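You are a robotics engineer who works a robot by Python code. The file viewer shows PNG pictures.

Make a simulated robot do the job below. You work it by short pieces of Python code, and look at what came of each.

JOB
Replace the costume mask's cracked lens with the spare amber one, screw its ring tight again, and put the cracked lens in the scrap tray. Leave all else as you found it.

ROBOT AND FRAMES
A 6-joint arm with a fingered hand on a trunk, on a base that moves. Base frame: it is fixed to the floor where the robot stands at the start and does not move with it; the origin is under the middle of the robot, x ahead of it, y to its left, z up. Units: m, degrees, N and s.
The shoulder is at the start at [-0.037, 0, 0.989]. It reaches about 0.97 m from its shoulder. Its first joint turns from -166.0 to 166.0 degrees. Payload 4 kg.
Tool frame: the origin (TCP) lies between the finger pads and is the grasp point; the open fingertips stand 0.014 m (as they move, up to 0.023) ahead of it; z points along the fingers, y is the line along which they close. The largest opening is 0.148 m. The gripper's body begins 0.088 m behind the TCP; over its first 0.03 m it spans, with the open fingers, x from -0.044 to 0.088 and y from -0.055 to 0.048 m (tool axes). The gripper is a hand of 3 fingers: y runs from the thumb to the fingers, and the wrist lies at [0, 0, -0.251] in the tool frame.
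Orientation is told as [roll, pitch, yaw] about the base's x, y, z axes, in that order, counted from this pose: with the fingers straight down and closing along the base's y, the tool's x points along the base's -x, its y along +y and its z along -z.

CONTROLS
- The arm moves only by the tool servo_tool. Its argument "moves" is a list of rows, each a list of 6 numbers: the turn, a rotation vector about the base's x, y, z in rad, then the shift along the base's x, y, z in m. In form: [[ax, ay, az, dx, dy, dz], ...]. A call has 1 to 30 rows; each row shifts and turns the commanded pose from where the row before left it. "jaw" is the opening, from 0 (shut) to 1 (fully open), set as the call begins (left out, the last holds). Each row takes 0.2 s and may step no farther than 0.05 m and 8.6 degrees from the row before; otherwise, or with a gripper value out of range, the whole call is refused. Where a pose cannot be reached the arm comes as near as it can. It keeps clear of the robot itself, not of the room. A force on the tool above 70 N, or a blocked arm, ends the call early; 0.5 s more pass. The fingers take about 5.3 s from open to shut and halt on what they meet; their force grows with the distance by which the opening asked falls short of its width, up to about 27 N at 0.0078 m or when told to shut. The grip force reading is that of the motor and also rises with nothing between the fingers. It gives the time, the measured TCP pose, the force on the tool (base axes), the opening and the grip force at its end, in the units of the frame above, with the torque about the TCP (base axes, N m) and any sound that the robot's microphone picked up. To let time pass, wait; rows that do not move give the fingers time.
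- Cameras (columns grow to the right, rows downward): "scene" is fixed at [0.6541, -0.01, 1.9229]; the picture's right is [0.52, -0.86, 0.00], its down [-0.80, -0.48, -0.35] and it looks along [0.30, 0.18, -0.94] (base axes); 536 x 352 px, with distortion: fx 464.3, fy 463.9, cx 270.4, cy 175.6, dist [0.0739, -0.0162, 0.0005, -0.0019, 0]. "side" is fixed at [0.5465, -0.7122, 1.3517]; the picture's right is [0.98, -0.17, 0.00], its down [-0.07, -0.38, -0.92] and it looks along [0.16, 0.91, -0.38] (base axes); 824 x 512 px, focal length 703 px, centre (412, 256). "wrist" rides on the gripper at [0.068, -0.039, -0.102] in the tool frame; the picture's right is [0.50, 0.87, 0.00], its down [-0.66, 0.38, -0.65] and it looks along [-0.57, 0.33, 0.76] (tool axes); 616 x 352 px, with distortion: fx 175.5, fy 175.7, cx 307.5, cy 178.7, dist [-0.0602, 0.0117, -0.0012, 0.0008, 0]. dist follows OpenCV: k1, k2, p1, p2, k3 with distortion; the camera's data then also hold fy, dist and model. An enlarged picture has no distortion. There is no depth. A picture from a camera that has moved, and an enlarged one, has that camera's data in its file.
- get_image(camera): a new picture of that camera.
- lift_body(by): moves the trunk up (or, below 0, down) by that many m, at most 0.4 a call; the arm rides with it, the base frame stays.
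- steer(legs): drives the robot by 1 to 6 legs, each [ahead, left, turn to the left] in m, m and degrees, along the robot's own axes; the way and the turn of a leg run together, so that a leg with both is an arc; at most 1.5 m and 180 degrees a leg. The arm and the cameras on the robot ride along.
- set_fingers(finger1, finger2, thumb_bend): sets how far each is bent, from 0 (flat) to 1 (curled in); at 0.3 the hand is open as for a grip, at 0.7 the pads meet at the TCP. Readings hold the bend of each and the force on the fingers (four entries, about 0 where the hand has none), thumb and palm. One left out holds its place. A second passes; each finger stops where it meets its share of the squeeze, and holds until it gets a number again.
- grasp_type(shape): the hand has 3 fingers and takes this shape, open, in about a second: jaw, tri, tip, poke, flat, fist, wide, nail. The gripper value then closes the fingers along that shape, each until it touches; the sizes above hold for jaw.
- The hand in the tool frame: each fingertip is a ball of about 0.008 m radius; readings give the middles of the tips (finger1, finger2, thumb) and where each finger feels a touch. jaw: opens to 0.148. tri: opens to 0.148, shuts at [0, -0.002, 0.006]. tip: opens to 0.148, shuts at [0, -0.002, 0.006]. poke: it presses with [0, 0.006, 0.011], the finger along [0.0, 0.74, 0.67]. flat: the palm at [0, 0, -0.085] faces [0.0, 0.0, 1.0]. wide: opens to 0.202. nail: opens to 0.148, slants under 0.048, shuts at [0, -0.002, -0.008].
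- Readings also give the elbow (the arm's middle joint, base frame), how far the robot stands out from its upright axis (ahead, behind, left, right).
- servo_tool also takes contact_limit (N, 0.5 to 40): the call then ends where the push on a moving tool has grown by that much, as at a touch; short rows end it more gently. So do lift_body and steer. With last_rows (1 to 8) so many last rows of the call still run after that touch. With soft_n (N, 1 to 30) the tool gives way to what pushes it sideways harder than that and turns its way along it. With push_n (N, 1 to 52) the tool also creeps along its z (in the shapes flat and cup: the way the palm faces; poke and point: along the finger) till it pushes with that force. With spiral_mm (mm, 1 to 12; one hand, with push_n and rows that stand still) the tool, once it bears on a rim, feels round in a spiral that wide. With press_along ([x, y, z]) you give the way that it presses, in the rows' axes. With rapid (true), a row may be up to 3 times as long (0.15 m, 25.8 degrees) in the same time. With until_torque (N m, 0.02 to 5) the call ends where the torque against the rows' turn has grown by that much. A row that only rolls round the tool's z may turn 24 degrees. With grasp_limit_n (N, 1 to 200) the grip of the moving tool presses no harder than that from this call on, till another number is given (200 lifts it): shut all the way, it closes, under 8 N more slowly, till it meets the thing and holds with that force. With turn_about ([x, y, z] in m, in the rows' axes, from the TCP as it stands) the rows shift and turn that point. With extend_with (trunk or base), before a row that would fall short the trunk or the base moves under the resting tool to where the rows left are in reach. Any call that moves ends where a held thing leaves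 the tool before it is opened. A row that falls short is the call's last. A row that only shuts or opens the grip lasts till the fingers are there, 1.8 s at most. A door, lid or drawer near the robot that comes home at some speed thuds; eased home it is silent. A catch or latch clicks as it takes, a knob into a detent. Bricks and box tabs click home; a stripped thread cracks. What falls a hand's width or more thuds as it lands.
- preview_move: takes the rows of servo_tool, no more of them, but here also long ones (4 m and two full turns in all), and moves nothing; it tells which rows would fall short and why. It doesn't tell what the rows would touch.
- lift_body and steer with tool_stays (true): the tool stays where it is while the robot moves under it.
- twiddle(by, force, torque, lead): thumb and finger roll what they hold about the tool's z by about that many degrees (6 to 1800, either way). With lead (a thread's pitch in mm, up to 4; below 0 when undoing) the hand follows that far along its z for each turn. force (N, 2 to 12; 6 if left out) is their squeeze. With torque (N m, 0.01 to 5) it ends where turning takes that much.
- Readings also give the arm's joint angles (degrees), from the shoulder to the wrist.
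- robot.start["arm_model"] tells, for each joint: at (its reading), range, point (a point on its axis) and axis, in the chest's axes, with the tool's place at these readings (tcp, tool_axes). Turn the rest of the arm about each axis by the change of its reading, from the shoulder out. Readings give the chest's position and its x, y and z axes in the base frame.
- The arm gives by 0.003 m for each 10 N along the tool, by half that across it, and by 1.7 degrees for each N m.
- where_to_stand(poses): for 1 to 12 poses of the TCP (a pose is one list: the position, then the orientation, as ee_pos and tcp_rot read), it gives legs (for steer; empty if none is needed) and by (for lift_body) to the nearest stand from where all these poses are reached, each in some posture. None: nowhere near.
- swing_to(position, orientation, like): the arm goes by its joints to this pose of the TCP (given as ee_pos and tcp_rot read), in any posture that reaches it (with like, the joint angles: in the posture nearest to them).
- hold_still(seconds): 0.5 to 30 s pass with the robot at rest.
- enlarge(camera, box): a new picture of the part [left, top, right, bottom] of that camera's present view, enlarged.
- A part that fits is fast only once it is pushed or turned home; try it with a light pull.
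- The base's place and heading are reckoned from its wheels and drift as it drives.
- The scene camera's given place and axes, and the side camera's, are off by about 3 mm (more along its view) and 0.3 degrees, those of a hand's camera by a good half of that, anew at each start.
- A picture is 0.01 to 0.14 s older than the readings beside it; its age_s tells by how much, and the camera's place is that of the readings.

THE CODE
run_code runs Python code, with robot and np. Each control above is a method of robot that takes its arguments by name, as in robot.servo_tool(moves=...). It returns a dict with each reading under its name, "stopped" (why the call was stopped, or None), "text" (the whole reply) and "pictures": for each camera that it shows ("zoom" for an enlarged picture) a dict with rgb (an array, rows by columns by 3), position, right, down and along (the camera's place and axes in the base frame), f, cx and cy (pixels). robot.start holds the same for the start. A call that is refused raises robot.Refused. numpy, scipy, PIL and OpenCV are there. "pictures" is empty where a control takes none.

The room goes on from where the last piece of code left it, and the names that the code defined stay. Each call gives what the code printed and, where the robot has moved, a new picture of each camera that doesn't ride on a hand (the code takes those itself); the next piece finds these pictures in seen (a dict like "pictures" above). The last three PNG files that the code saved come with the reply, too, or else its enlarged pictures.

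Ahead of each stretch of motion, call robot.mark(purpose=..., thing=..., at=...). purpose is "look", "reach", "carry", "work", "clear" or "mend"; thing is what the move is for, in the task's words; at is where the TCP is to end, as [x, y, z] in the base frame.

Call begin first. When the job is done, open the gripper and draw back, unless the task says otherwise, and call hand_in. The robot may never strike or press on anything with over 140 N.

Request:
begin()

```text
The code runs in /workdir/runs/start0.
time: 0.0
ee_pos: [0.3156, 0.1424, 1.103]
tcp_rot: [0.0, 0.0, 0.1]
force: [0.0, -0.1, 0.1]
wrist_torque: [0.02, 0.03, 0.0]
width: 0.1482
grasp_force: 0.0
shape: jaw
bend: [0.3, 0.3, 0.3]
finger forces: [0.0, 0.0, 0.1, 0.1, 0.0, 0.0]
fingertips: [[0.071, 0.0405, 0.0064], [-0.071, 0.0407, 0.0063], [-0.0004, -0.0822, 0.0061]]
joint angles: [-27.7, -11.4, 0.0, 99.1, -5.4, 82.1, -62.1]
elbow: [0.0044, -0.0146, 1.3642]
trunk travel left (down, up): [-0.138, 0.178]
robot x, y, heading: [-0.0019, -0.0002, 0.0]
stands out: [0.397, 0.317, 0.333, 0.26]
chest position: [-0.0676, -0.0003, 0.9957]
chest axes: [[0.9797, 0.0, -0.2003], [0.0, 1.0, 0.0], [0.2003, 0.0, 0.9797]]
at 0 s; pictures: scene, side
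```

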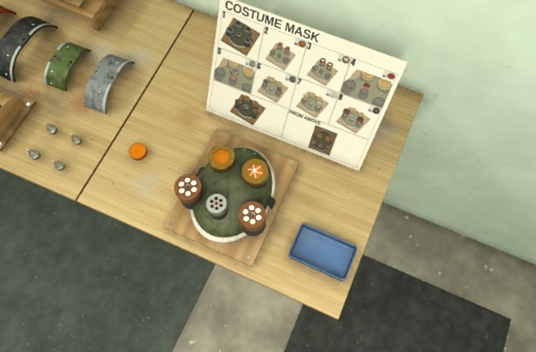

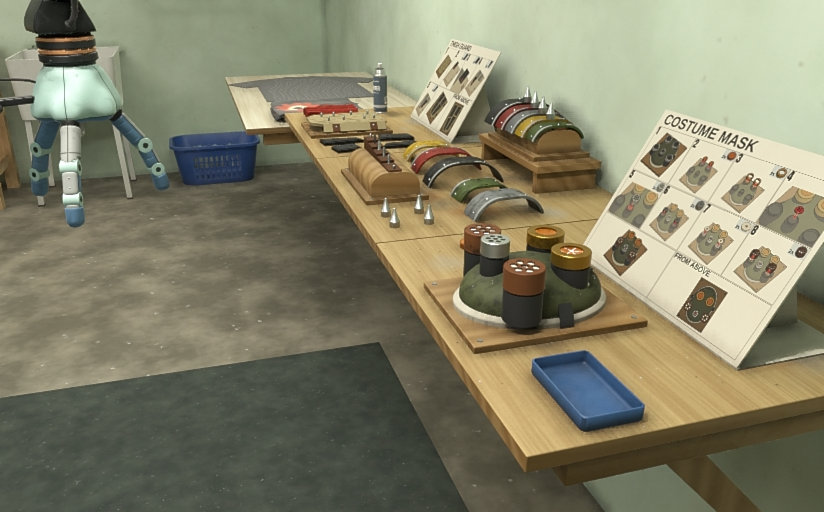

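```python
from PIL import Image
def zoom(cam, box, name):
    r = robot.enlarge(camera=cam, box=box)
    p = r['pictures']['zoom']
    Image.fromarray(p['rgb']).save(name)
    print(name, p['rgb'].shape, {k:v for k,v in p.items() if k!='rgb'})
    return p
z1=zoom('scene',[200,0,420,175],'a.png')
z2=zoom('scene',[160,120,310,270],'b.png')
z3=zoom('side',[420,200,660,360],'c.png')
print(robot.start.keys()); print(robot.start['arm_model'])
```

```text
a.png (351, 536, 3) {'position': array([ 0.6541, -0.01  ,  1.9229]), 'right': array([ 0.517, -0.856,  0.   ]), 'down': array([-0.8031, -0.485 , -0.3462]), 'along': array([ 0.2963,  0.1789, -0.9382]), 'f': 939.5, 'cx': 188.5, 'cy': 352.1, 'age_s': 0.084}
b.png (351, 536, 3) {'position': array([ 0.6541, -0.01  ,  1.9229]), 'right': array([ 0.517, -0.856,  0.   ]), 'down': array([-0.8031, -0.485 , -0.3462]), 'along': array([ 0.2963,  0.1789, -0.9382]), 'f': 1087.9, 'cx': 350.1, 'cy': 130.2, 'age_s': 0.084}
c.png (512, 824, 3) {'position': array([ 0.5465, -0.7122,  1.3517]), 'right': array([ 0.9847, -0.174 ,  0.    ]), 'down': array([-0.0667, -0.3775, -0.9236]), 'along': array([ 0.1607,  0.9095, -0.3834]), 'f': 2250.7, 'cx': 2.4, 'cy': 179.2, 'age_s': 0.1}
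dict_keys(['stopped', 'text', 'time', 'ee_pos', 'tcp_rot', 'force', 'wrist_torque', 'width', 'grasp_force', 'shape', 'bend', 'finger forces', 'fingertips', 'joint angles', 'elbow', 'trunk travel left (down, up)', 'robot x, y, heading', 'stands out', 'chest position', 'chest axes', 'pictures', 'arm_model'])
{'at': [-27.68, -11.41, 0.0, 99.06, -5.39, 82.12, -62.06], 'range': [[-164.0, 164.0], [-84.0, 118.0], [0.0, 0.0], [2.0, 147.0], [-164.0, 164.0], [-115.0, 115.0], [-172.0, 172.0]], 'point': [[0.03, 0.0, -0.1675], [0.03, 0.0, 0.0], [0.0103, -0.0103, 0.1101], [-0.0026, -0.0171, 0.3745], [0.0939, 0.0335, 0.4171], [0.3018, 0.1426, 0.4267], [0.3158, 0.1426, 0.3581]], 'axis': [[0.0, 0.0, -1.0], [-0.4645, 0.8856, 0.0], [0.0, 0.0, 0.0], [-0.4645, 0.8856, 0.0], [0.8848, 0.4641, 0.0411], [-0.459, 0.8834, -0.0939], [0.2004, 0.0, -0.9797]], 'slides': [False, False, False, False, False, False, False], 'tcp': [0.352, 0.1426, 0.1811], 'tool_axes': [[-0.9797, 0.0, -0.2004], [0.0, 1.0, -0.0001], [0.2004, 0.0, -0.9797]]}
at 0 s; pictures: a.png, b.png, c.png
```

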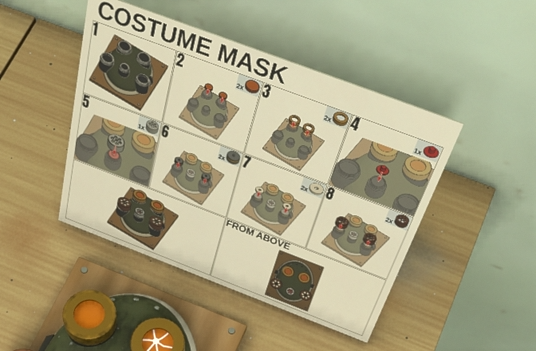

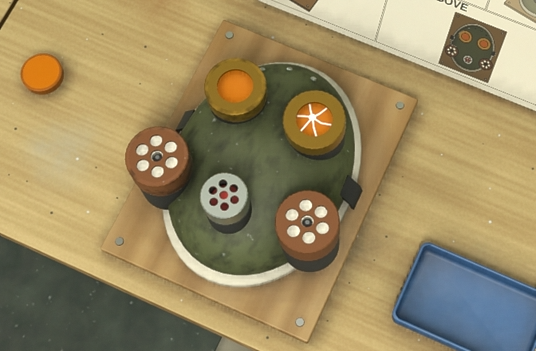

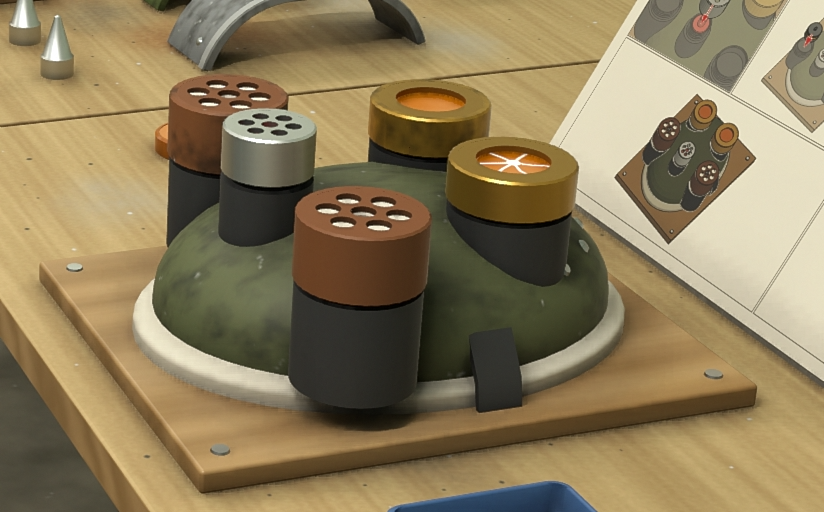

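```python
z1=zoom('side',[620,120,740,205],'a.png')
z2=zoom('side',[700,140,800,215],'b.png')
z3=zoom('scene',[255,25,355,95],'c.png')
```

```text
a.png (512, 824, 3) {'position': array([ 0.5465, -0.7122,  1.3517]), 'right': array([ 0.9847, -0.174 ,  0.    ]), 'down': array([-0.0667, -0.3775, -0.9236]), 'along': array([ 0.1607,  0.9095, -0.3834]), 'f': 4236.7, 'cx': -1202.3, 'cy': 819.2, 'age_s': 0.1}
b.png (512, 824, 3) {'position': array([ 0.5465, -0.7122,  1.3517]), 'right': array([ 0.9847, -0.174 ,  0.    ]), 'down': array([-0.0667, -0.3775, -0.9236]), 'along': array([ 0.1607,  0.9095, -0.3834]), 'f': 4801.6, 'cx': -1895.4, 'cy': 791.9, 'age_s': 0.1}
c.png (351, 536, 3) {'position': array([ 0.6541, -0.01  ,  1.9229]), 'right': array([ 0.517, -0.856,  0.   ]), 'down': array([-0.8031, -0.485 , -0.3462]), 'along': array([ 0.2963,  0.1789, -0.9382]), 'f': 2352.7, 'cx': 93.1, 'cy': 758.0, 'age_s': 0.084}
at 0 s; pictures: a.png, b.png, c.png
```

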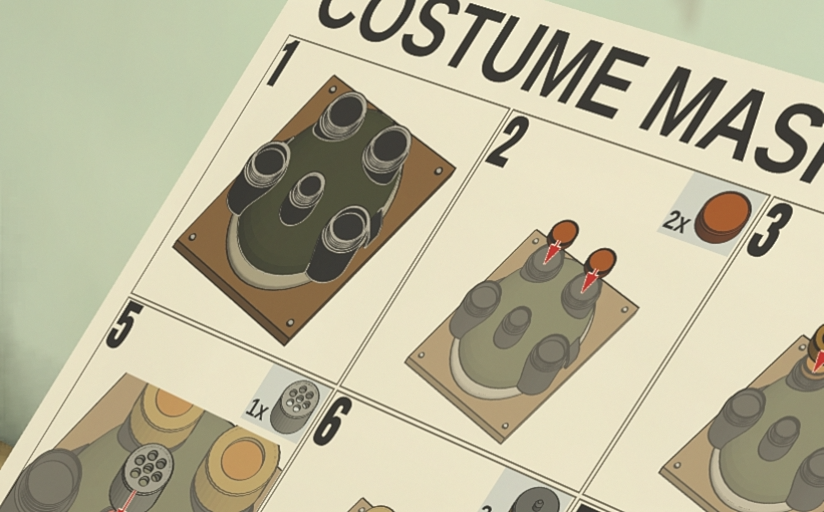

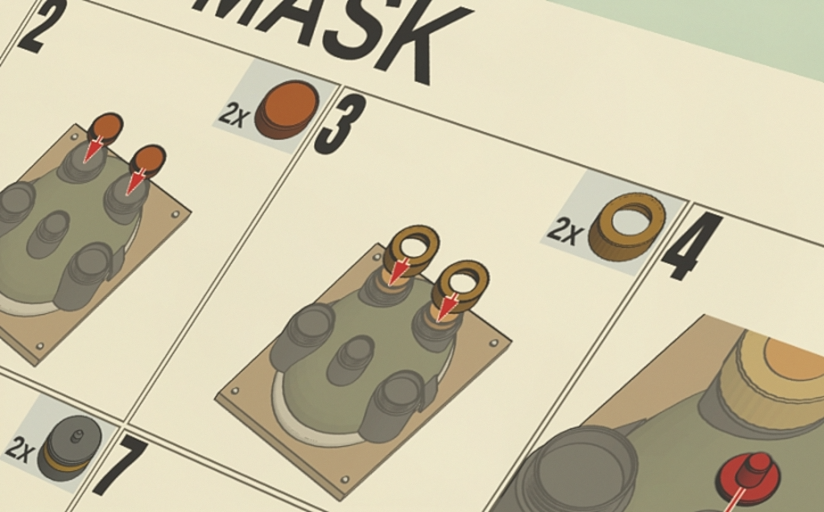

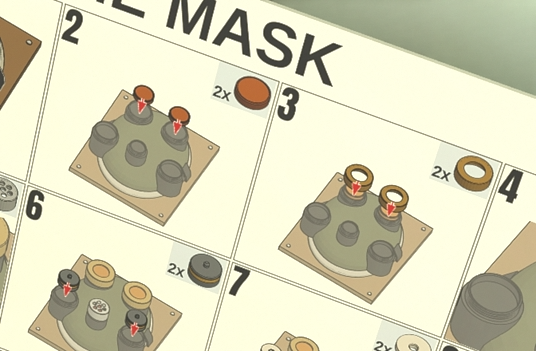

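```python
zs1=zoom('scene',[226,147,286,197],'a.png')
zd1=zoom('side',[520,215,620,285],'b.png')
zs2=zoom('scene',[107,126,167,176],'c.png')
```

```text
a.png (351, 536, 3) {'position': array([ 0.6541, -0.01  ,  1.9229]), 'right': array([ 0.517, -0.856,  0.   ]), 'down': array([-0.8031, -0.485 , -0.3462]), 'along': array([ 0.2963,  0.1789, -0.9382]), 'f': 3258.4, 'cx': 368.8, 'cy': 200.6, 'age_s': 0.084}
b.png (512, 824, 3) {'position': array([ 0.5465, -0.7122,  1.3517]), 'right': array([ 0.9847, -0.174 ,  0.    ]), 'down': array([-0.0667, -0.3775, -0.9236]), 'along': array([ 0.1607,  0.9095, -0.3834]), 'f': 5144.5, 'cx': -743.7, 'cy': 299.9, 'age_s': 0.1}
c.png (351, 536, 3) {'position': array([ 0.6541, -0.01  ,  1.9229]), 'right': array([ 0.517, -0.856,  0.   ]), 'down': array([-0.8031, -0.485 , -0.3462]), 'along': array([ 0.2963,  0.1789, -0.9382]), 'f': 3274.1, 'cx': 1200.5, 'cy': 348.1, 'age_s': 0.084}
at 0 s; pictures: a.png, b.png, c.png
```

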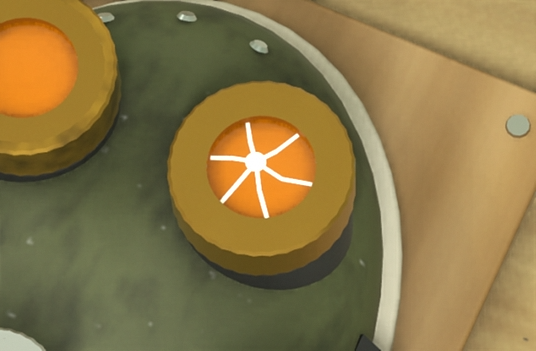

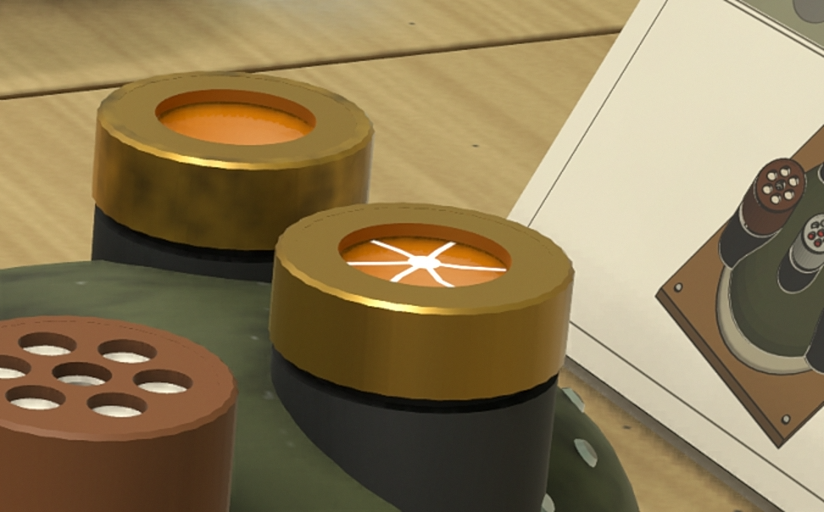

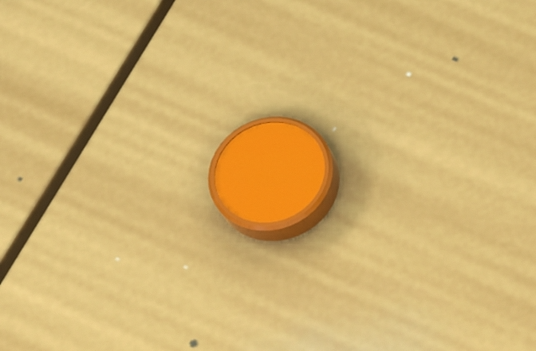

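```python
def ray(p,u,v):
    d = np.array(p['along'])+ (u-p['cx'])/p['f']*np.array(p['right']) + (v-p['cy'])/p.get('fy',p['f'])*np.array(p['down'])
    return np.array(p['position'],float), d/np.linalg.norm(d)
def tri(*rs):
    A=np.zeros((3,3));b=np.zeros(3)
    for o,d in rs:
        M=np.eye(3)-np.outer(d,d);A+=M;b+=M@o
    x=np.linalg.solve(A,b)
    return x,[float(np.linalg.norm(np.cross(x-o,d))) for o,d in rs]
def onz(p,u,v,z):
    o,d=ray(p,u,v); return o+d*(z-o[2])/d[2]
def proj(p,X):
    X=np.atleast_2d(X)-np.array(p['position'])
    z=X@np.array(p['along'])
    return np.stack([p['cx']+p['f']*(X@np.array(p['right']))/z, p['cy']+p['f']*(X@np.array(p['down']))/z],1)
np.set_printoptions(precision=4,suppress=True)
c,e=tri(ray(zs1,261.5,167),ray(zd1,425,255));print('ring top',c,e)
for u,v in [(168,168),(355,168),(262,82),(262,256),(208,167),(315,167)]:
    print(np.linalg.norm(onz(zs1,u,v,c[2])-onz(zs1,261.5,167,c[2])))
print('ring2',tri(ray(zs1,24,67),ray(zd1,235.5,117)))
zb=zoom('scene',[160,120,310,270],'a.png')
zc=zoom('side',[420,200,660,360],'b.png')
for n,a,b in [('scr1',(400,105),(713,374)),('scr2',(300,322),(220,450)),('scr3',(119,241),(74,267)),('filtR',(307,221),(363,212)),('valve',(224,195),(269,124)),('filtL',(157,156),(229,94))]:
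    print(n,tri(ray(zb,*a),ray(zc,*b)))
zt1=zoom('scene',[275,210,375,330],'a.png')
zt2=zoom('side',[500,330,680,480],'b.png')
zl2=zoom('side',[440,220,500,260],'c.png')
```

```text
ring top [0.9522 0.2094 0.9556] [0.0005146090321407266, 0.0005146090321409102]
0.029694475807298035
0.02970218488534342
0.02917118128029251
0.02994943774473189
0.016993981390913036
0.016993981390913036
ring2 (array([0.9419, 0.2928, 0.9557]), [0.00045067424684737157, 0.00045067424684767655])
a.png (351, 536, 3) {'position': array([ 0.6541, -0.01  ,  1.9229]), 'right': array([ 0.517, -0.856,  0.   ]), 'down': array([-0.8031, -0.485 , -0.3462]), 'along': array([ 0.2963,  0.1789, -0.9382]), 'f': 1087.9, 'cx': 350.1, 'cy': 130.2, 'age_s': 0.084}
b.png (512, 824, 3) {'position': array([ 0.5465, -0.7122,  1.3517]), 'right': array([ 0.9847, -0.174 ,  0.    ]), 'down': array([-0.0667, -0.3775, -0.9236]), 'along': array([ 0.1607,  0.9095, -0.3834]), 'f': 2250.7, 'cx': 2.4, 'cy': 179.2, 'age_s': 0.1}
scr1 (array([1.0419, 0.1625, 0.8586]), [0.00033883722768451375, 0.0003388372276845776])
scr2 (array([0.7934, 0.1314, 0.8593]), [6.48869423243467e-05, 6.488694232447006e-05])
scr3 (array([0.7684, 0.3299, 0.8602]), [5.090718529962023e-05, 5.090718529940193e-05])
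filtR (array([0.8632, 0.1623, 0.9556]), [0.00023230309374566425, 0.00023230309374544327])
valve (array([0.8415, 0.2376, 0.9702]), [4.631959370905623e-05, 4.631959370884008e-05])
filtL (array([0.8439, 0.3161, 0.9564]), [0.00032032446769328507, 0.00032032446769338747])
a.png (351, 536, 3) {'position': array([ 0.6541, -0.01  ,  1.9229]), 'right': array([ 0.517, -0.856,  0.   ]), 'down': array([-0.8031, -0.485 , -0.3462]), 'along': array([ 0.2963,  0.1789, -0.9382]), 'f': 1369.8, 'cx': 107.2, 'cy': -101.2, 'age_s': 0.084}
b.png (512, 824, 3) {'position': array([ 0.5465, -0.7122,  1.3517]), 'right': array([ 0.9847, -0.174 ,  0.    ]), 'down': array([-0.0667, -0.3775, -0.9236]), 'along': array([ 0.1607,  0.9095, -0.3834]), 'f': 2400.8, 'cx': -195.6, 'cy': -252.6, 'age_s': 0.1}
c.png (512, 824, 3) {'position': array([ 0.5465, -0.7122,  1.3517]), 'right': array([ 0.9847, -0.174 ,  0.    ]), 'down': array([-0.0667, -0.3775, -0.9236]), 'along': array([ 0.1607,  0.9095, -0.3834]), 'f': 9002.9, 'cx': -330.4, 'cy': 460.8, 'age_s': 0.1}
at 0 s; pictures: a.png, b.png, c.png
```

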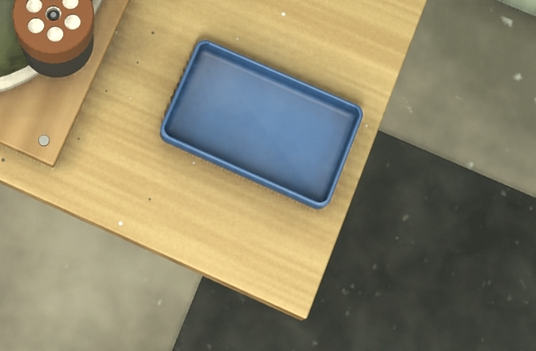

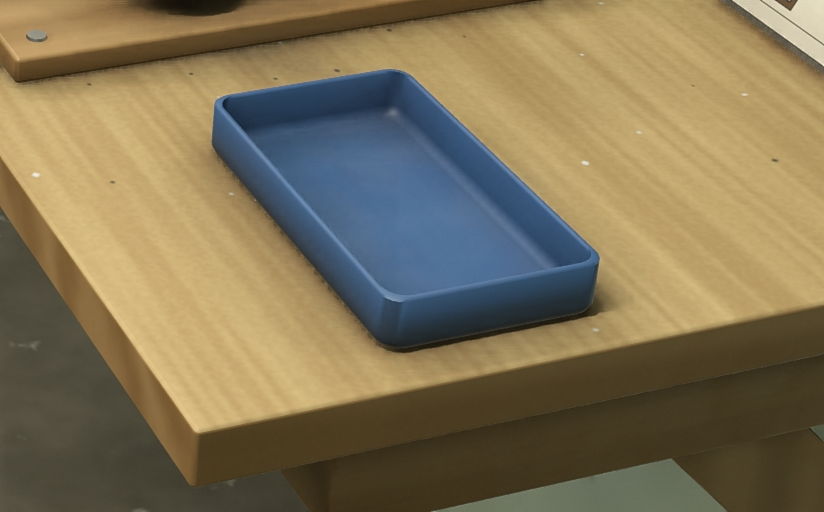

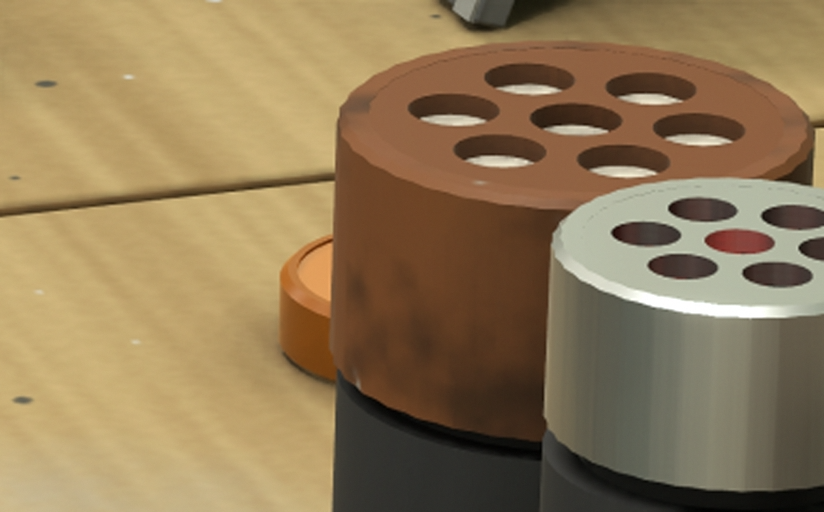

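```python
print('corner',tri(ray(zt1,306,317),ray(zt2,197,434)))
print('speck',tri(ray(zt1,120.5,223),ray(zt2,36,175)))
print('speck',tri(ray(zt1,283,14),ray(zt2,585,163)))
print('speck',tri(ray(zt1,150,199),ray(zt2,112,182)))
print('speck L',tri(ray(zs2,193,343),ray(zl2,22,400)))
print('speck L',tri(ray(zs2,185,267),ray(zl2,135,342)))
print('speck L',tri(ray(zs2,117,259),ray(zl2,39,291)))
for a,b in [((201,39),(402,68)),((364,108),(603,259)),((325,209),(392,303)),((159,136),(212,97))]:
    print('tray',tri(ray(zt1,*a),ray(zt2,*b)))
for z in (0.855,0.857,0.86):
    print('spare',z,onz(zs2,271,172,z), np.linalg.norm(onz(zs2,208,178,z)-onz(zs2,335,170,z)))
S=robot.start['pictures']
print({k:{kk:vv for kk,vv in v.items() if kk!='rgb'} for k,v in S.items()})
zA=zoom('scene',[0,0,536,352],'a.png')
zB=zoom('side',[560,90,824,400],'b.png')
w=robot.get_image(camera='wrist')['pictures']['wrist']; Image.fromarray(w['rgb']).save('c.png'); print({k:v for k,v in w.items() if k!='rgb'})
```

```text
corner (array([ 0.7841, -0.1064,  0.8443]), [0.0003873106406331036, 0.0003873106406328356])
speck (array([0.7714, 0.0489, 0.8465]), [8.964227663191031e-05, 8.964227663188211e-05])
speck (array([0.9831, 0.0213, 0.8457]), [0.00041764242231222287, 0.00041764242231234983])
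speck (array([0.7987, 0.0387, 0.8468]), [0.00020321685196900778, 0.0002032168519690728])
speck L (array([0.8132, 0.4981, 0.8474]), [0.00029206359578479803, 0.0002920635957849932])
speck L (array([0.8348, 0.518 , 0.8474]), [0.00038725494805306196, 0.0003872549480530591])
speck L (array([0.8248, 0.5402, 0.8477]), [0.0004103600701835268, 0.00041036007018335475])
tray (array([0.9248, 0.0664, 0.868 ]), [0.00043637387659772994, 0.00043637387659790976])
tray (array([ 0.942 , -0.0692,  0.8679]), [0.00017287382197899348, 0.0001728738219788699])
tray (array([ 0.859 , -0.0798,  0.8673]), [0.0007605515857201538, 0.0007605515857201969])
tray (array([0.8416, 0.0557, 0.8696]), [0.000994334681721354, 0.000994334681721099])
spare 0.855 [0.8779 0.5103 0.855 ] 0.04483930412510754
spare 0.857 [0.8775 0.5093 0.857 ] 0.044755327527813575
spare 0.86 [0.8769 0.5078 0.86  ] 0.04462936263187264
{'scene': {'position': array([ 0.6541, -0.01  ,  1.9229]), 'right': array([ 0.517, -0.856,  0.   ]), 'down': array([-0.8031, -0.485 , -0.3462]), 'along': array([ 0.2963,  0.1789, -0.9382]), 'f': 464.3, 'cx': 270.4, 'cy': 175.6, 'fy': 463.9, 'dist': array([ 0.0739, -0.0162,  0.0005, -0.0019,  0.    ]), 'model': 'radial', 'age_s': 0.084}, 'wrist': {'position': array([0.2485, 0.1047, 1.2055]), 'right': array([-0.5004,  0.8658,  0.0001]), 'down': array([0.6552, 0.3787, 0.6537]), 'along': array([ 0.5659,  0.3272, -0.7567]), 'f': 175.5, 'cx': 307.5, 'cy': 178.7, 'fy': 175.7, 'dist': array([-0.0602,  0.0117, -0.0012,  0.0008,  0.    ]), 'model': 'radial', 'age_s': 0.098}, 'side': {'position': array([ 0.5465, -0.7122,  1.3517]), 'right': array([ 0.9847, -0.174 ,  0.    ]), 'down': array([-0.0667, -0.3775, -0.9236]), 'along': array([ 0.1607,  0.9095, -0.3834]), 'f': 703.4, 'cx': 412.0, 'cy': 256.0, 'age_s': 0.1}}
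a.png (351, 536, 3) {'position': array([ 0.6541, -0.01  ,  1.9229]), 'right': array([ 0.517, -0.856,  0.   ]), 'down': array([-0.8031, -0.485 , -0.3462]), 'along': array([ 0.2963,  0.1789, -0.9382]), 'f': 467.2, 'cx': 269.4, 'cy': 175.1, 'age_s': 0.084}
b.png (512, 824, 3) {'position': array([ 0.5465, -0.7122,  1.3517]), 'right': array([ 0.9847, -0.174 ,  0.    ]), 'down': array([-0.0667, -0.3775, -0.9236]), 'along': array([ 0.1607,  0.9095, -0.3834]), 'f': 1161.7, 'cx': 143.5, 'cy': 274.2, 'age_s': 0.1}
{'position': array([0.2485, 0.1047, 1.2055]), 'right': array([-0.5004,  0.8658,  0.0001]), 'down': array([0.6552, 0.3787, 0.6537]), 'along': array([ 0.5659,  0.3272, -0.7567]), 'f': 175.5, 'cx': 307.5, 'cy': 178.7, 'fy': 175.7, 'dist': array([-0.0602,  0.0117, -0.0012,  0.0008,  0.    ]), 'model': 'radial', 'age_s': 0.098}
at 0 s; pictures: a.png, b.png, c.png
```

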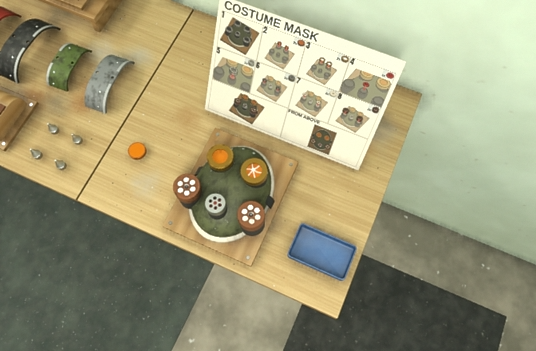

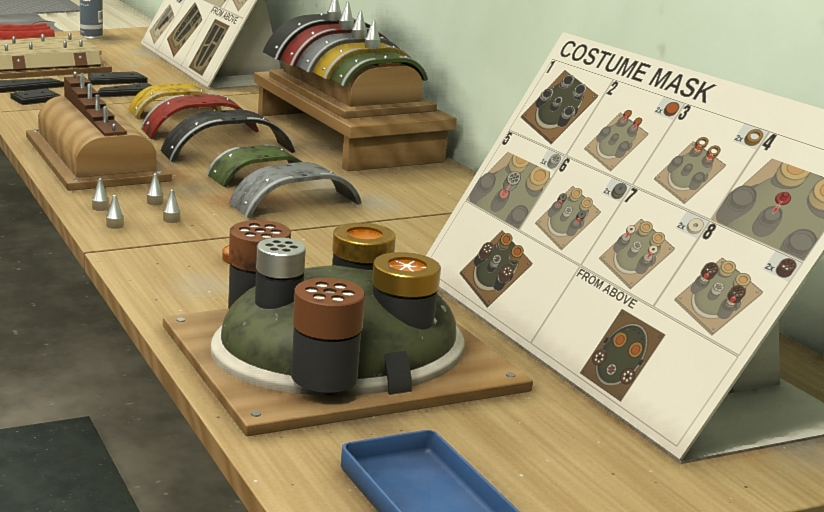

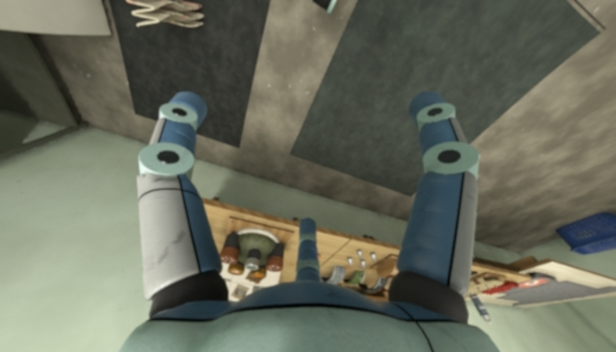

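```python
zh=zoom('side',[0,0,260,240],'a.png')
zh2=zoom('side',[20,110,180,235],'b.png')
for a,b in [((206,108),(424,270)),((359,169),(682,460)),((221,-5),(562,33))]:
    print('card',tri(ray(zA,*a),ray(zB,*b)))
print('edge',onz(zA,77,200,0.846),onz(zA,339,317,0.846),onz(zA,0,163,0.846))
poses=[[0.952,0.209,0.95,0,0,0],[0.952,0.209,1.05,0,0,0],[0.877,0.508,0.86,0,0,0],[0.877,0.508,1.02,0,0,0],[0.892,-0.007,0.87,0,0,0],[0.892,-0.007,1.02,0,0,0],[1.0,0.06,0.865,0,0,0]]
r=robot.where_to_stand(poses=poses); print(r['text'])
```

```text
a.png (512, 824, 3) {'position': array([ 0.5465, -0.7122,  1.3517]), 'right': array([ 0.9847, -0.174 ,  0.    ]), 'down': array([-0.0667, -0.3775, -0.9236]), 'along': array([ 0.1607,  0.9095, -0.3834]), 'f': 1500.5, 'cx': 878.9, 'cy': 546.1, 'age_s': 0.1}
b.png (512, 824, 3) {'position': array([ 0.5465, -0.7122,  1.3517]), 'right': array([ 0.9847, -0.174 ,  0.    ]), 'down': array([-0.0667, -0.3775, -0.9236]), 'along': array([ 0.1607,  0.9095, -0.3834]), 'f': 2880.9, 'cx': 1687.6, 'cy': 598.0, 'age_s': 0.1}
card (array([1.0678, 0.4289, 0.8524]), [0.0022143127306810126, 0.0022143127306812633])
card (array([1.1204, 0.0144, 0.8496]), [0.0003858025757680769, 0.0003858025757678068])
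card (array([1.2108, 0.4484, 1.1114]), [0.00028228542321610616, 0.00028228542321578345])
edge [0.6998 0.5591 0.846 ] [ 0.7877 -0.109   0.846 ] [0.6761 0.7839 0.846 ]
legs: [[0.525, 0.15, 0.0]]
by: 0.1
at 0 s; pictures: scene, side, a.png, b.png
```

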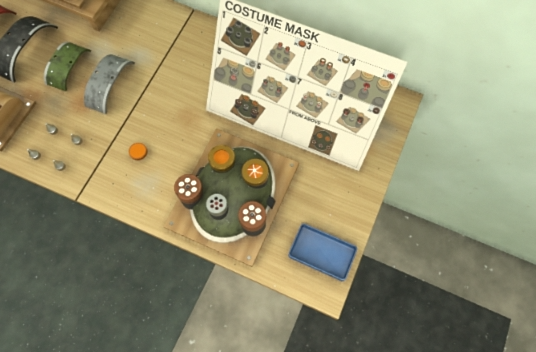

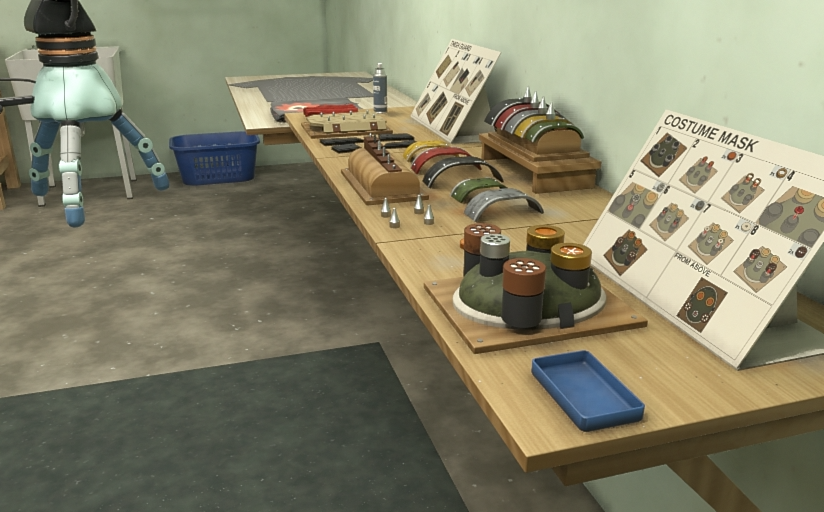

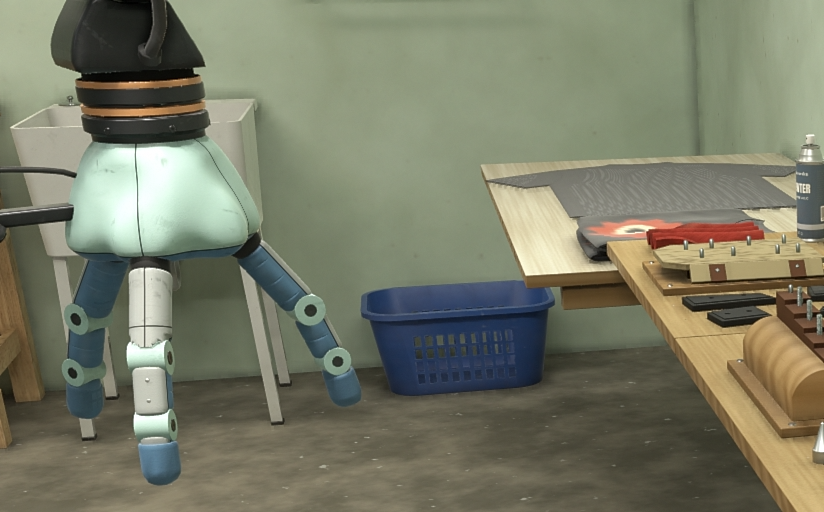

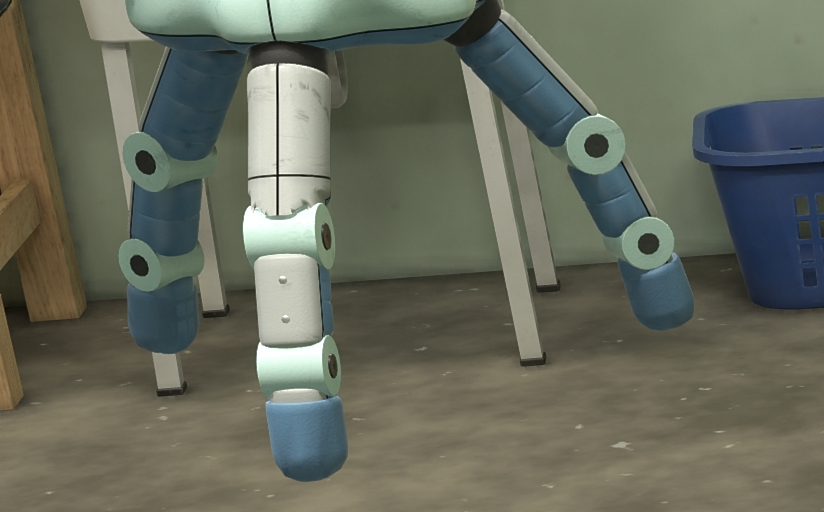

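```python
zw=zoom('wrist',[170,130,450,310],'a.png')
zw2=zoom('wrist',[0,0,616,352],'b.png')
from scipy.spatial.transform import Rotation as Rot
from scipy.optimize import least_squares
AM=robot.start['arm_model']
def fk(q):
    R=np.array(AM['tool_axes']).T; p=np.array(AM['tcp'],float)
    for i in range(6,-1,-1):
        ax=np.array(AM['axis'][i],float)
        if np.linalg.norm(ax)<.5: continue
        Ri=Rot.from_rotvec(ax/np.linalg.norm(ax)*np.radians(q[i]-AM['at'][i])).as_matrix()
        pt=np.array(AM['point'][i]); p=pt+Ri@(p-pt); R=Ri@R
    return p,R
R0=np.diag([-1.,1,-1])
def Rtool(rpy): return Rot.from_euler('xyz',rpy,degrees=True).as_matrix()@R0
def ik(P,R,cp,CA,q0):
    Pc=CA@(np.array(P)-cp); Rc=CA@R
    idx=[0,1,3,4,5,6]
    def f(x):
        q=np.zeros(7);q[idx]=x;p,Rr=fk(q)
        return np.r_[p-Pc,0.2*Rot.from_matrix(Rr@Rc.T).as_rotvec()]
    s=least_squares(f,np.array(q0,float)[idx]); q=np.zeros(7);q[idx]=s.x
    return q,np.linalg.norm(s.fun)
cp0=np.array(robot.start['chest position']);CA0=np.array(robot.start['chest axes'])
for bx,by,h in [(0.40,0.15,7.4)]:
    Rz=Rot.from_euler('z',h,degrees=True).as_matrix()
    cp=Rz@cp0+[bx,by,0]; CA=CA0@Rz.T
    for P in [[0.952,0.209,0.95],[0.952,0.209,1.03],[0.877,0.508,0.86],[0.877,0.508,1.02],[0.892,-0.007,0.87],[1.0,0.065,0.865],[1.0,0.065,1.0]]:
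        print(P,*ik(P,Rtool([0,0,-90]),cp,CA,[0,20,0,70,0,80,0]))
```

```text
a.png (353, 616, 3) {'position': array([0.2485, 0.1047, 1.2055]), 'right': array([-0.5004,  0.8658,  0.0001]), 'down': array([0.6552, 0.3787, 0.6537]), 'along': array([ 0.5659,  0.3272, -0.7567]), 'f': 324.8, 'cx': 303.6, 'cy': 93.3, 'age_s': 0.098}
b.png (353, 616, 3) {'position': array([0.2485, 0.1047, 1.2055]), 'right': array([-0.5004,  0.8658,  0.0001]), 'down': array([0.6552, 0.3787, 0.6537]), 'along': array([ 0.5659,  0.3272, -0.7567]), 'f': 163.8, 'cx': 308.8, 'cy': 178.5, 'age_s': 0.098}
[0.952, 0.209, 0.95] [ 1.3096 24.7716  0.     71.2625  0.2774 72.4143  6.0335] 1.22623887462096e-09
[0.952, 0.209, 1.03] [ 1.3498 23.4129  0.     60.3387  0.274  84.6969  6.0521] 1.1516376428573906e-09
[0.877, 0.508, 0.86] [-29.3874  36.738    0.      67.334   -6.1783  65.9522  38.8145] 1.0544917281096352e-06
[0.877, 0.508, 1.02] [-30.965   33.1401   0.      47.4209  -5.9147  89.4986  37.901 ] 1.181095747836334e-10
[0.892, -0.007, 0.87] [ 24.9934  23.5441   0.      89.1767   5.8003  56.9161 -20.3195] 3.191416660697417e-08
[1.0, 0.065, 0.865] [15.4308 37.7872  0.     62.5405  3.2854 68.5556 -8.934 ] 8.916068708765306e-09
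[1.0, 0.065, 1.0] [16.1414 35.0099  0.     45.3332  3.1965 88.5485 -8.5119] 3.026448545912508e-08
at 0 s; pictures: a.png, b.png
```

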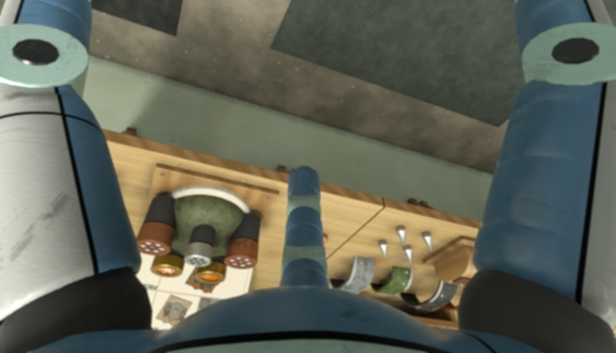

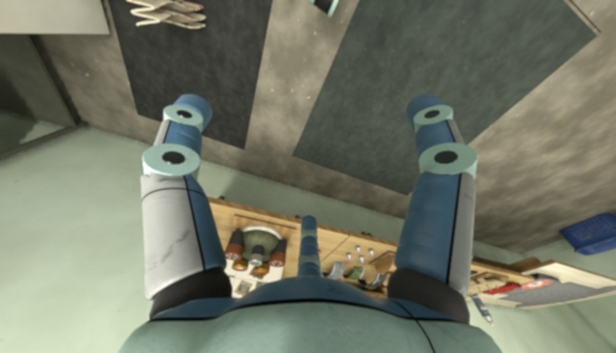

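```python
for uv in [(130,0),(205,25),(135,25),(200,0),(322,12),(335,5)]:
    print(uv,onz(zw2,*uv,0.0),onz(zw2,*uv,0.2))
z=zoom('wrist',[100,0,380,110],'a.png')
```

```text
(130, 0) [ 0.5752 -0.7409  0.    ] [ 0.521  -0.6006  0.2   ]
(205, 25) [ 0.4853 -0.4027  0.    ] [ 0.446  -0.3185  0.2   ]
(135, 25) [ 0.6736 -0.7284  0.    ] [ 0.603  -0.5902  0.2   ]
(200, 0) [ 0.3997 -0.4373  0.    ] [ 0.3746 -0.3474  0.2   ]
(322, 12) [0.1294 0.1149 0.    ] [0.1491 0.1132 0.2   ]
(335, 5) [0.0753 0.1584 0.    ] [0.1041 0.1495 0.2   ]
a.png (353, 616, 3) {'position': array([0.2485, 0.1047, 1.2055]), 'right': array([-0.5004,  0.8658,  0.0001]), 'down': array([0.6552, 0.3787, 0.6537]), 'along': array([ 0.5659,  0.3272, -0.7567]), 'f': 358.4, 'cx': 459.4, 'cy': 394.8, 'age_s': 0.098}
at 0 s; pictures: a.png
```

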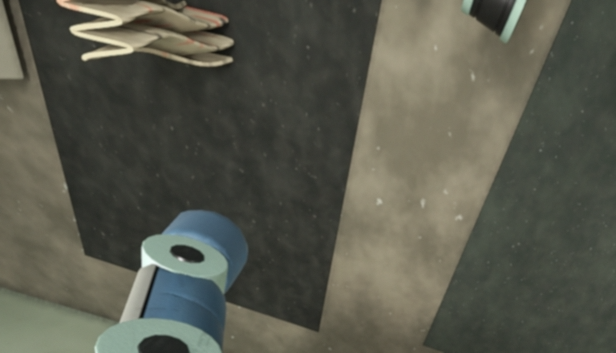

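```python
robot.mark(purpose="reach",thing="ring of the cracked lens",at=[0.952,0.209,0.953])
r=robot.steer(legs=[[0.42,0.17,0]]); print(r['text'])
last=r
```

```text
time: 3.0
ee_pos: [0.7456, 0.3088, 1.1017]
tcp_rot: [0.1, 0.0, -0.3]
force: [0.3, -0.6, 0.3]
wrist_torque: [-0.01, -0.03, -0.02]
width: 0.1482
grasp_force: 0.1
shape: jaw
bend: [0.3, 0.3, 0.3]
finger forces: [0.0, 0.0, 0.1, 0.0, 0.1, 0.0]
fingertips: [[0.071, 0.0405, 0.0064], [-0.071, 0.0407, 0.0063], [-0.0004, -0.0822, 0.0061]]
joint angles: [-27.7, -11.4, 0.0, 99.1, -5.4, 82.1, -62.1]
elbow: [0.4341, 0.1508, 1.3623]
trunk travel left (down, up): [-0.138, 0.178]
robot x, y, heading: [0.4315, 0.1718, -0.4]
stands out: [0.398, 0.316, 0.333, 0.26]
chest position: [0.3634, 0.1685, 0.9948]
chest axes: [[0.9797, -0.0054, -0.2005], [0.0055, 1.0, -0.0001], [0.2005, -0.001, 0.9797]]
at 3 s; pictures: scene, side
```

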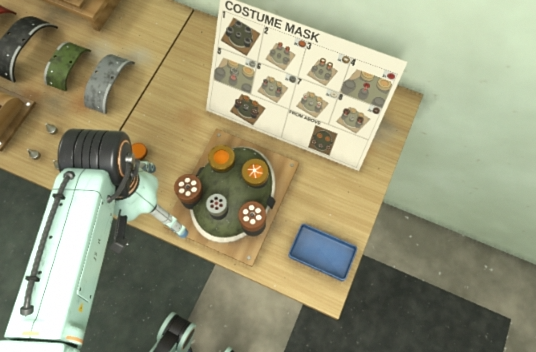

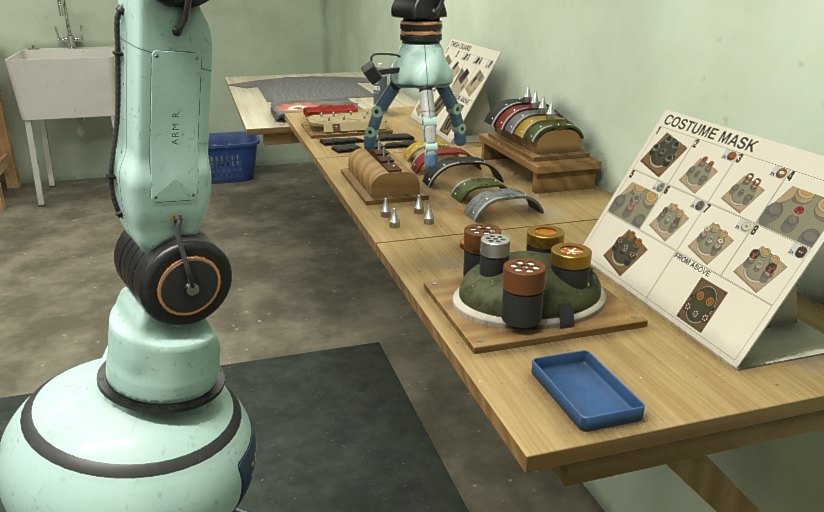

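```python
from PIL import ImageDraw
def tips(r):
    R=Rtool(r['tcp_rot']); return np.array(r['ee_pos'])+np.array(r['fingertips'])@R.T
def circ(c,rad,n=72):
    a=np.linspace(0,2*np.pi,n+1); return np.array(c)+rad*np.stack([np.cos(a),np.sin(a),0*a],1)
def overlay(p,name,balls=[],curves=[],s=1):
    im=Image.fromarray(p['rgb']); 
    if s!=1: im=im.resize((im.width*s,im.height*s),Image.LANCZOS)
    d=ImageDraw.Draw(im)
    for b in balls:
        u,v=(proj(p,b)[0])*s; rr=s*0.008*p['f']/((b-p['position'])@p['along'])
        d.ellipse([u-rr,v-rr,u+rr,v+rr],outline=(255,0,0))
    for c in curves:
        for u,v in proj(p,c)*s: d.ellipse([u-.8,v-.8,u+.8,v+.8],fill=(0,255,255))
    im.save(name)
p=zoom('side',[340,90,500,190],'a.png'); overlay(p,'a.png',tips(last)); ph1=p
p=zoom('scene',[110,150,210,250],'b.png'); overlay(p,'b.png',tips(last),s=2); ph2=p
overlay(zh2,'c.png',tips(robot.start))
```

```text
a.png (512, 824, 3) {'position': array([ 0.5465, -0.7122,  1.3517]), 'right': array([ 0.9847, -0.174 ,  0.    ]), 'down': array([-0.0667, -0.3775, -0.9236]), 'along': array([ 0.1607,  0.9095, -0.3834]), 'f': 3601.2, 'cx': 371.0, 'cy': 849.9, 'age_s': 0.112}
b.png (351, 536, 3) {'position': array([ 0.6541, -0.01  ,  1.9229]), 'right': array([ 0.517, -0.856,  0.   ]), 'down': array([-0.8031, -0.485 , -0.3462]), 'along': array([ 0.2963,  0.1789, -0.9382]), 'f': 1633.1, 'cx': 652.8, 'cy': 89.8, 'age_s': 0.096}
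at 3 s; pictures: a.png, b.png, c.png
```

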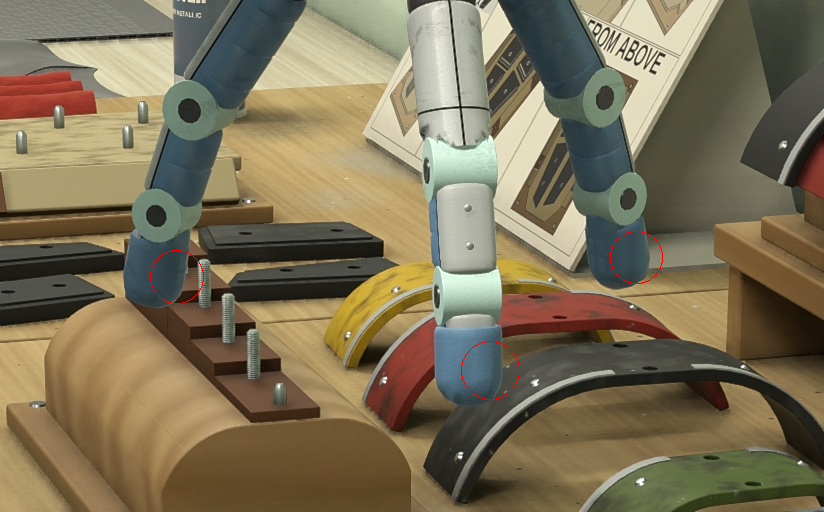

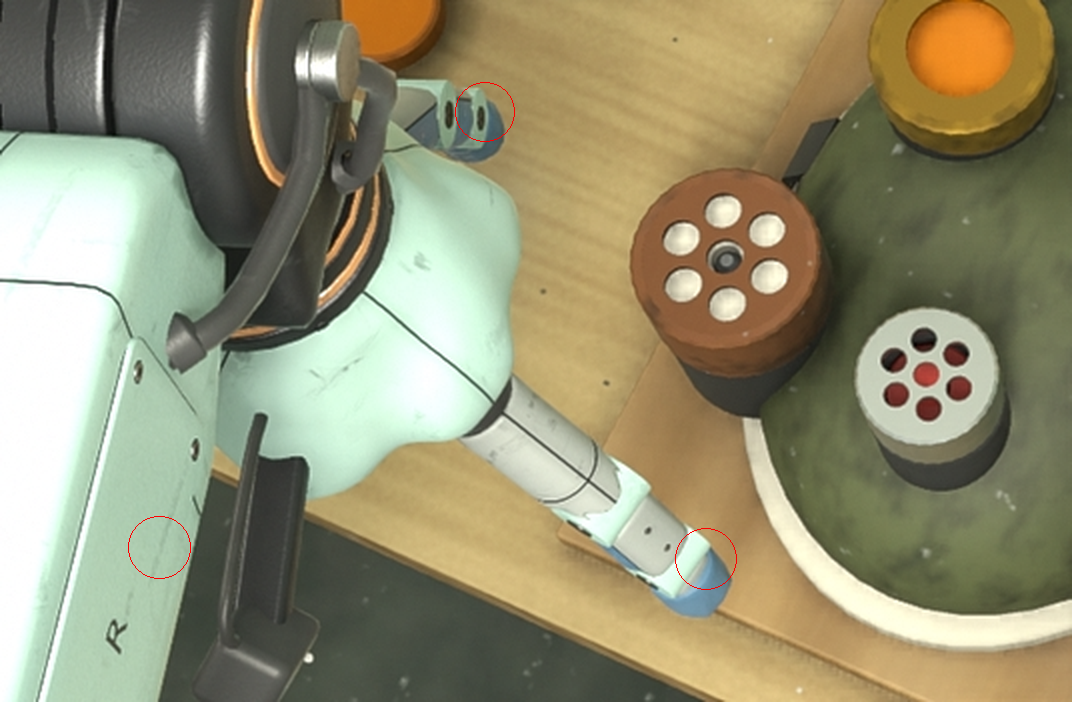

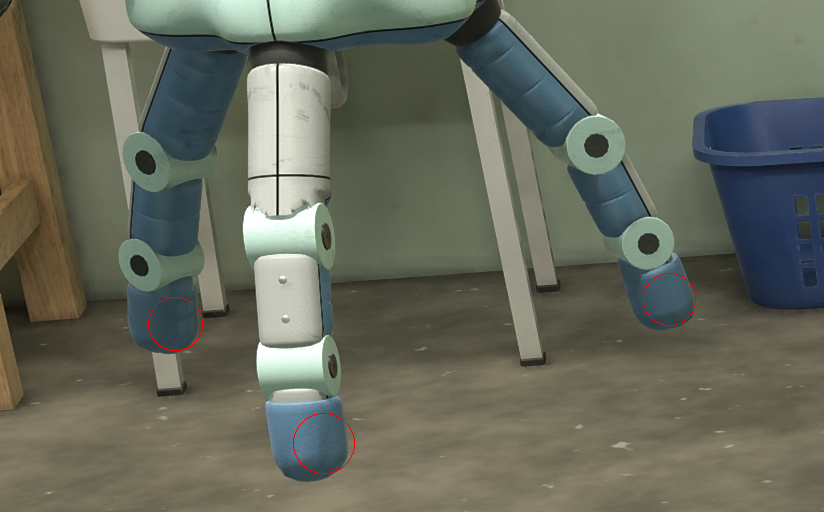

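```python
W=0.1482
def show(r):
    print('t',r['time'],'pos',r['ee_pos'],'rot',r['tcp_rot'],'F',r['force'],'T',r['wrist_torque'],'w',r['width'],'gf',r['grasp_force'],'ff',r['finger forces'],'q',r['joint angles'],'stop',r['stopped'], {k:v for k,v in r.items() if k not in robot.start})
def yaw_of(r):
    q=r['joint angles']; est=-90-q[0]-q[6]; y=r['tcp_rot'][2]
    return y+360*round((est-y)/360)
def rows_path(pts,dyaw=0,n=None,ease=True,level=True,vmax=0.025,r0=None):
    r0=r0 or last
    P=np.array([r0['ee_pos']]+[list(p) for p in pts],float)
    # rounded corners
    Q=P
    if len(P)>2:
        out=[P[0]]
        for i in range(1,len(P)-1):
            a,b,c=P[i-1],P[i],P[i+1]
            k=min(0.03,np.linalg.norm(a-b)/2,np.linalg.norm(c-b)/2)
            s=b+(a-b)/np.linalg.norm(a-b)*k; e=b+(c-b)/np.linalg.norm(c-b)*k
            for t in np.linspace(0,1,9): out.append((1-t)**2*s+2*t*(1-t)*b+t*t*e)
        out.append(P[-1]); Q=np.array(out)
    L=np.r_[0,np.cumsum(np.linalg.norm(np.diff(Q,axis=0),axis=1)+1e-9)]
    if n is None: n=int(min(30,max(3,np.ceil(abs(dyaw)/8.3),np.ceil(L[-1]*1.5/vmax))))
    t=np.linspace(0,1,n+1); s=(3*t**2-2*t**3) if ease else t
    X=np.stack([np.interp(s*L[-1],L,Q[:,k]) for k in range(3)],1)
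    rows=np.zeros((n,6)); rows[:,3:]=np.diff(X,axis=0); rows[:,2]=np.radians(dyaw)/n
    if level:
        z=Rtool(r0['tcp_rot'])[:,2]; rows[0,:3]+=np.cross(z,[0,0,-1.])
    return rows
def servo(rows,**kw):
    global last
    last=robot.servo_tool(moves=np.array(rows).tolist(),**kw); show(last); return last
rows=rows_path([[0.93,0.224,1.045],[0.958,0.211,0.995]],dyaw=-233-yaw_of(last),n=29)
pv=robot.preview_move(moves=rows.tolist()); print(pv['text'])
```

```text
every row is in reach
fingertips at the last pose, as now bent (base frame): [[0.968, 0.13, 0.989], [0.882, 0.243, 0.989], [1.023, 0.261, 0.989]]
at 3 s; pictures: scene, side
```

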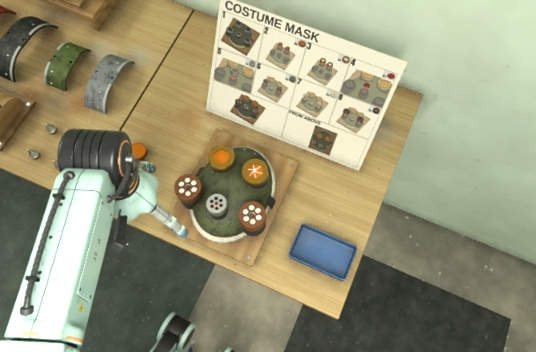

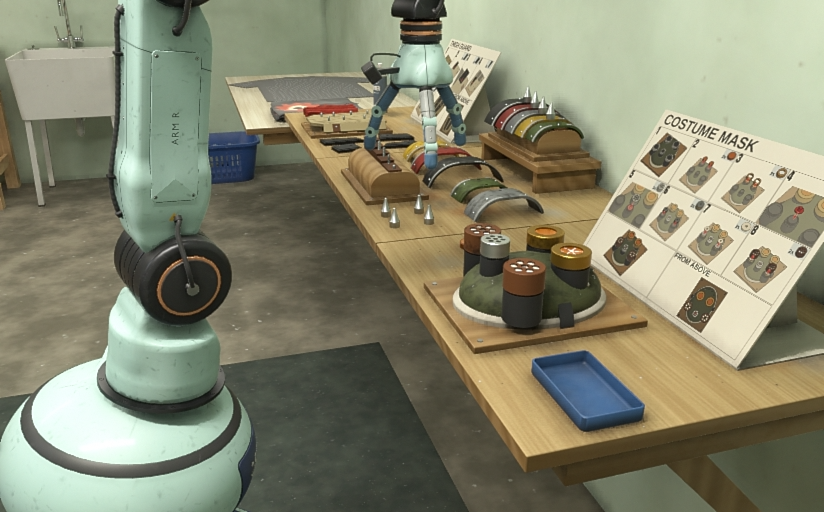

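```python
servo(rows,jaw=0.078/W); print(last['fingertips'],last['chest position'],last['robot x, y, heading'])
p=zoom('side',[500,180,640,290],'a.png'); overlay(p,'a.png',tips(last)); ph1=p
p=zoom('scene',[215,120,305,200],'b.png'); overlay(p,'b.png',tips(last),s=2); ph2=p
p=zoom('wrist',[208,70,408,230],'c.png'); overlay(p,'c.png',tips(last),[circ([0.958,0.211,0.957],0.0297),circ([0.958,0.211,0.957],0.017)],s=2); pw1=p
```

```text
t 9.2 pos [0.9584, 0.2105, 0.9957] rot [-0.2, -0.1, 127.0] F [-0.1, 0.6, 0.6] T [0.03, 0.02, 0.01] w 0.0777 gf 0.2 ff [0.0, 0.0, 0.1, 0.0, 0.1, 0.0] q [-5.1, 18.9, 0.0, 73.6, -0.8, 75.9, 147.8] stop None {"joints allow a turn about the tool's z of": [20.0, -320.0]}
[[0.0401, 0.0234, 0.0064], [-0.0409, 0.0239, 0.0067], [-0.0001, -0.0473, 0.0056]] [0.3636, 0.1685, 0.9948] [0.4318, 0.172, -0.4]
a.png (512, 824, 3) {'position': array([ 0.5465, -0.7122,  1.3517]), 'right': array([ 0.9847, -0.174 ,  0.    ]), 'down': array([-0.0667, -0.3775, -0.9236]), 'along': array([ 0.1607,  0.9095, -0.3834]), 'f': 3273.8, 'cx': -323.4, 'cy': 353.7, 'age_s': 0.081}
b.png (351, 536, 3) {'position': array([ 0.6541, -0.01  ,  1.9229]), 'right': array([ 0.517, -0.856,  0.   ]), 'down': array([-0.8031, -0.485 , -0.3462]), 'along': array([ 0.2963,  0.1789, -0.9382]), 'f': 2035.7, 'cx': 313.3, 'cy': 243.7, 'age_s': 0.098}
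c.png (353, 616, 3) {'position': array([1.0301, 0.1803, 1.0976]), 'right': array([-0.3906, -0.9206, -0.0036]), 'down': array([-0.6977,  0.2936,  0.6534]), 'along': array([-0.6005,  0.2577, -0.757 ]), 'f': 374.5, 'cx': 307.3, 'cy': 240.5, 'age_s': 0.112}
at 9 s; pictures: scene, side, a.png, b.png, c.png
```

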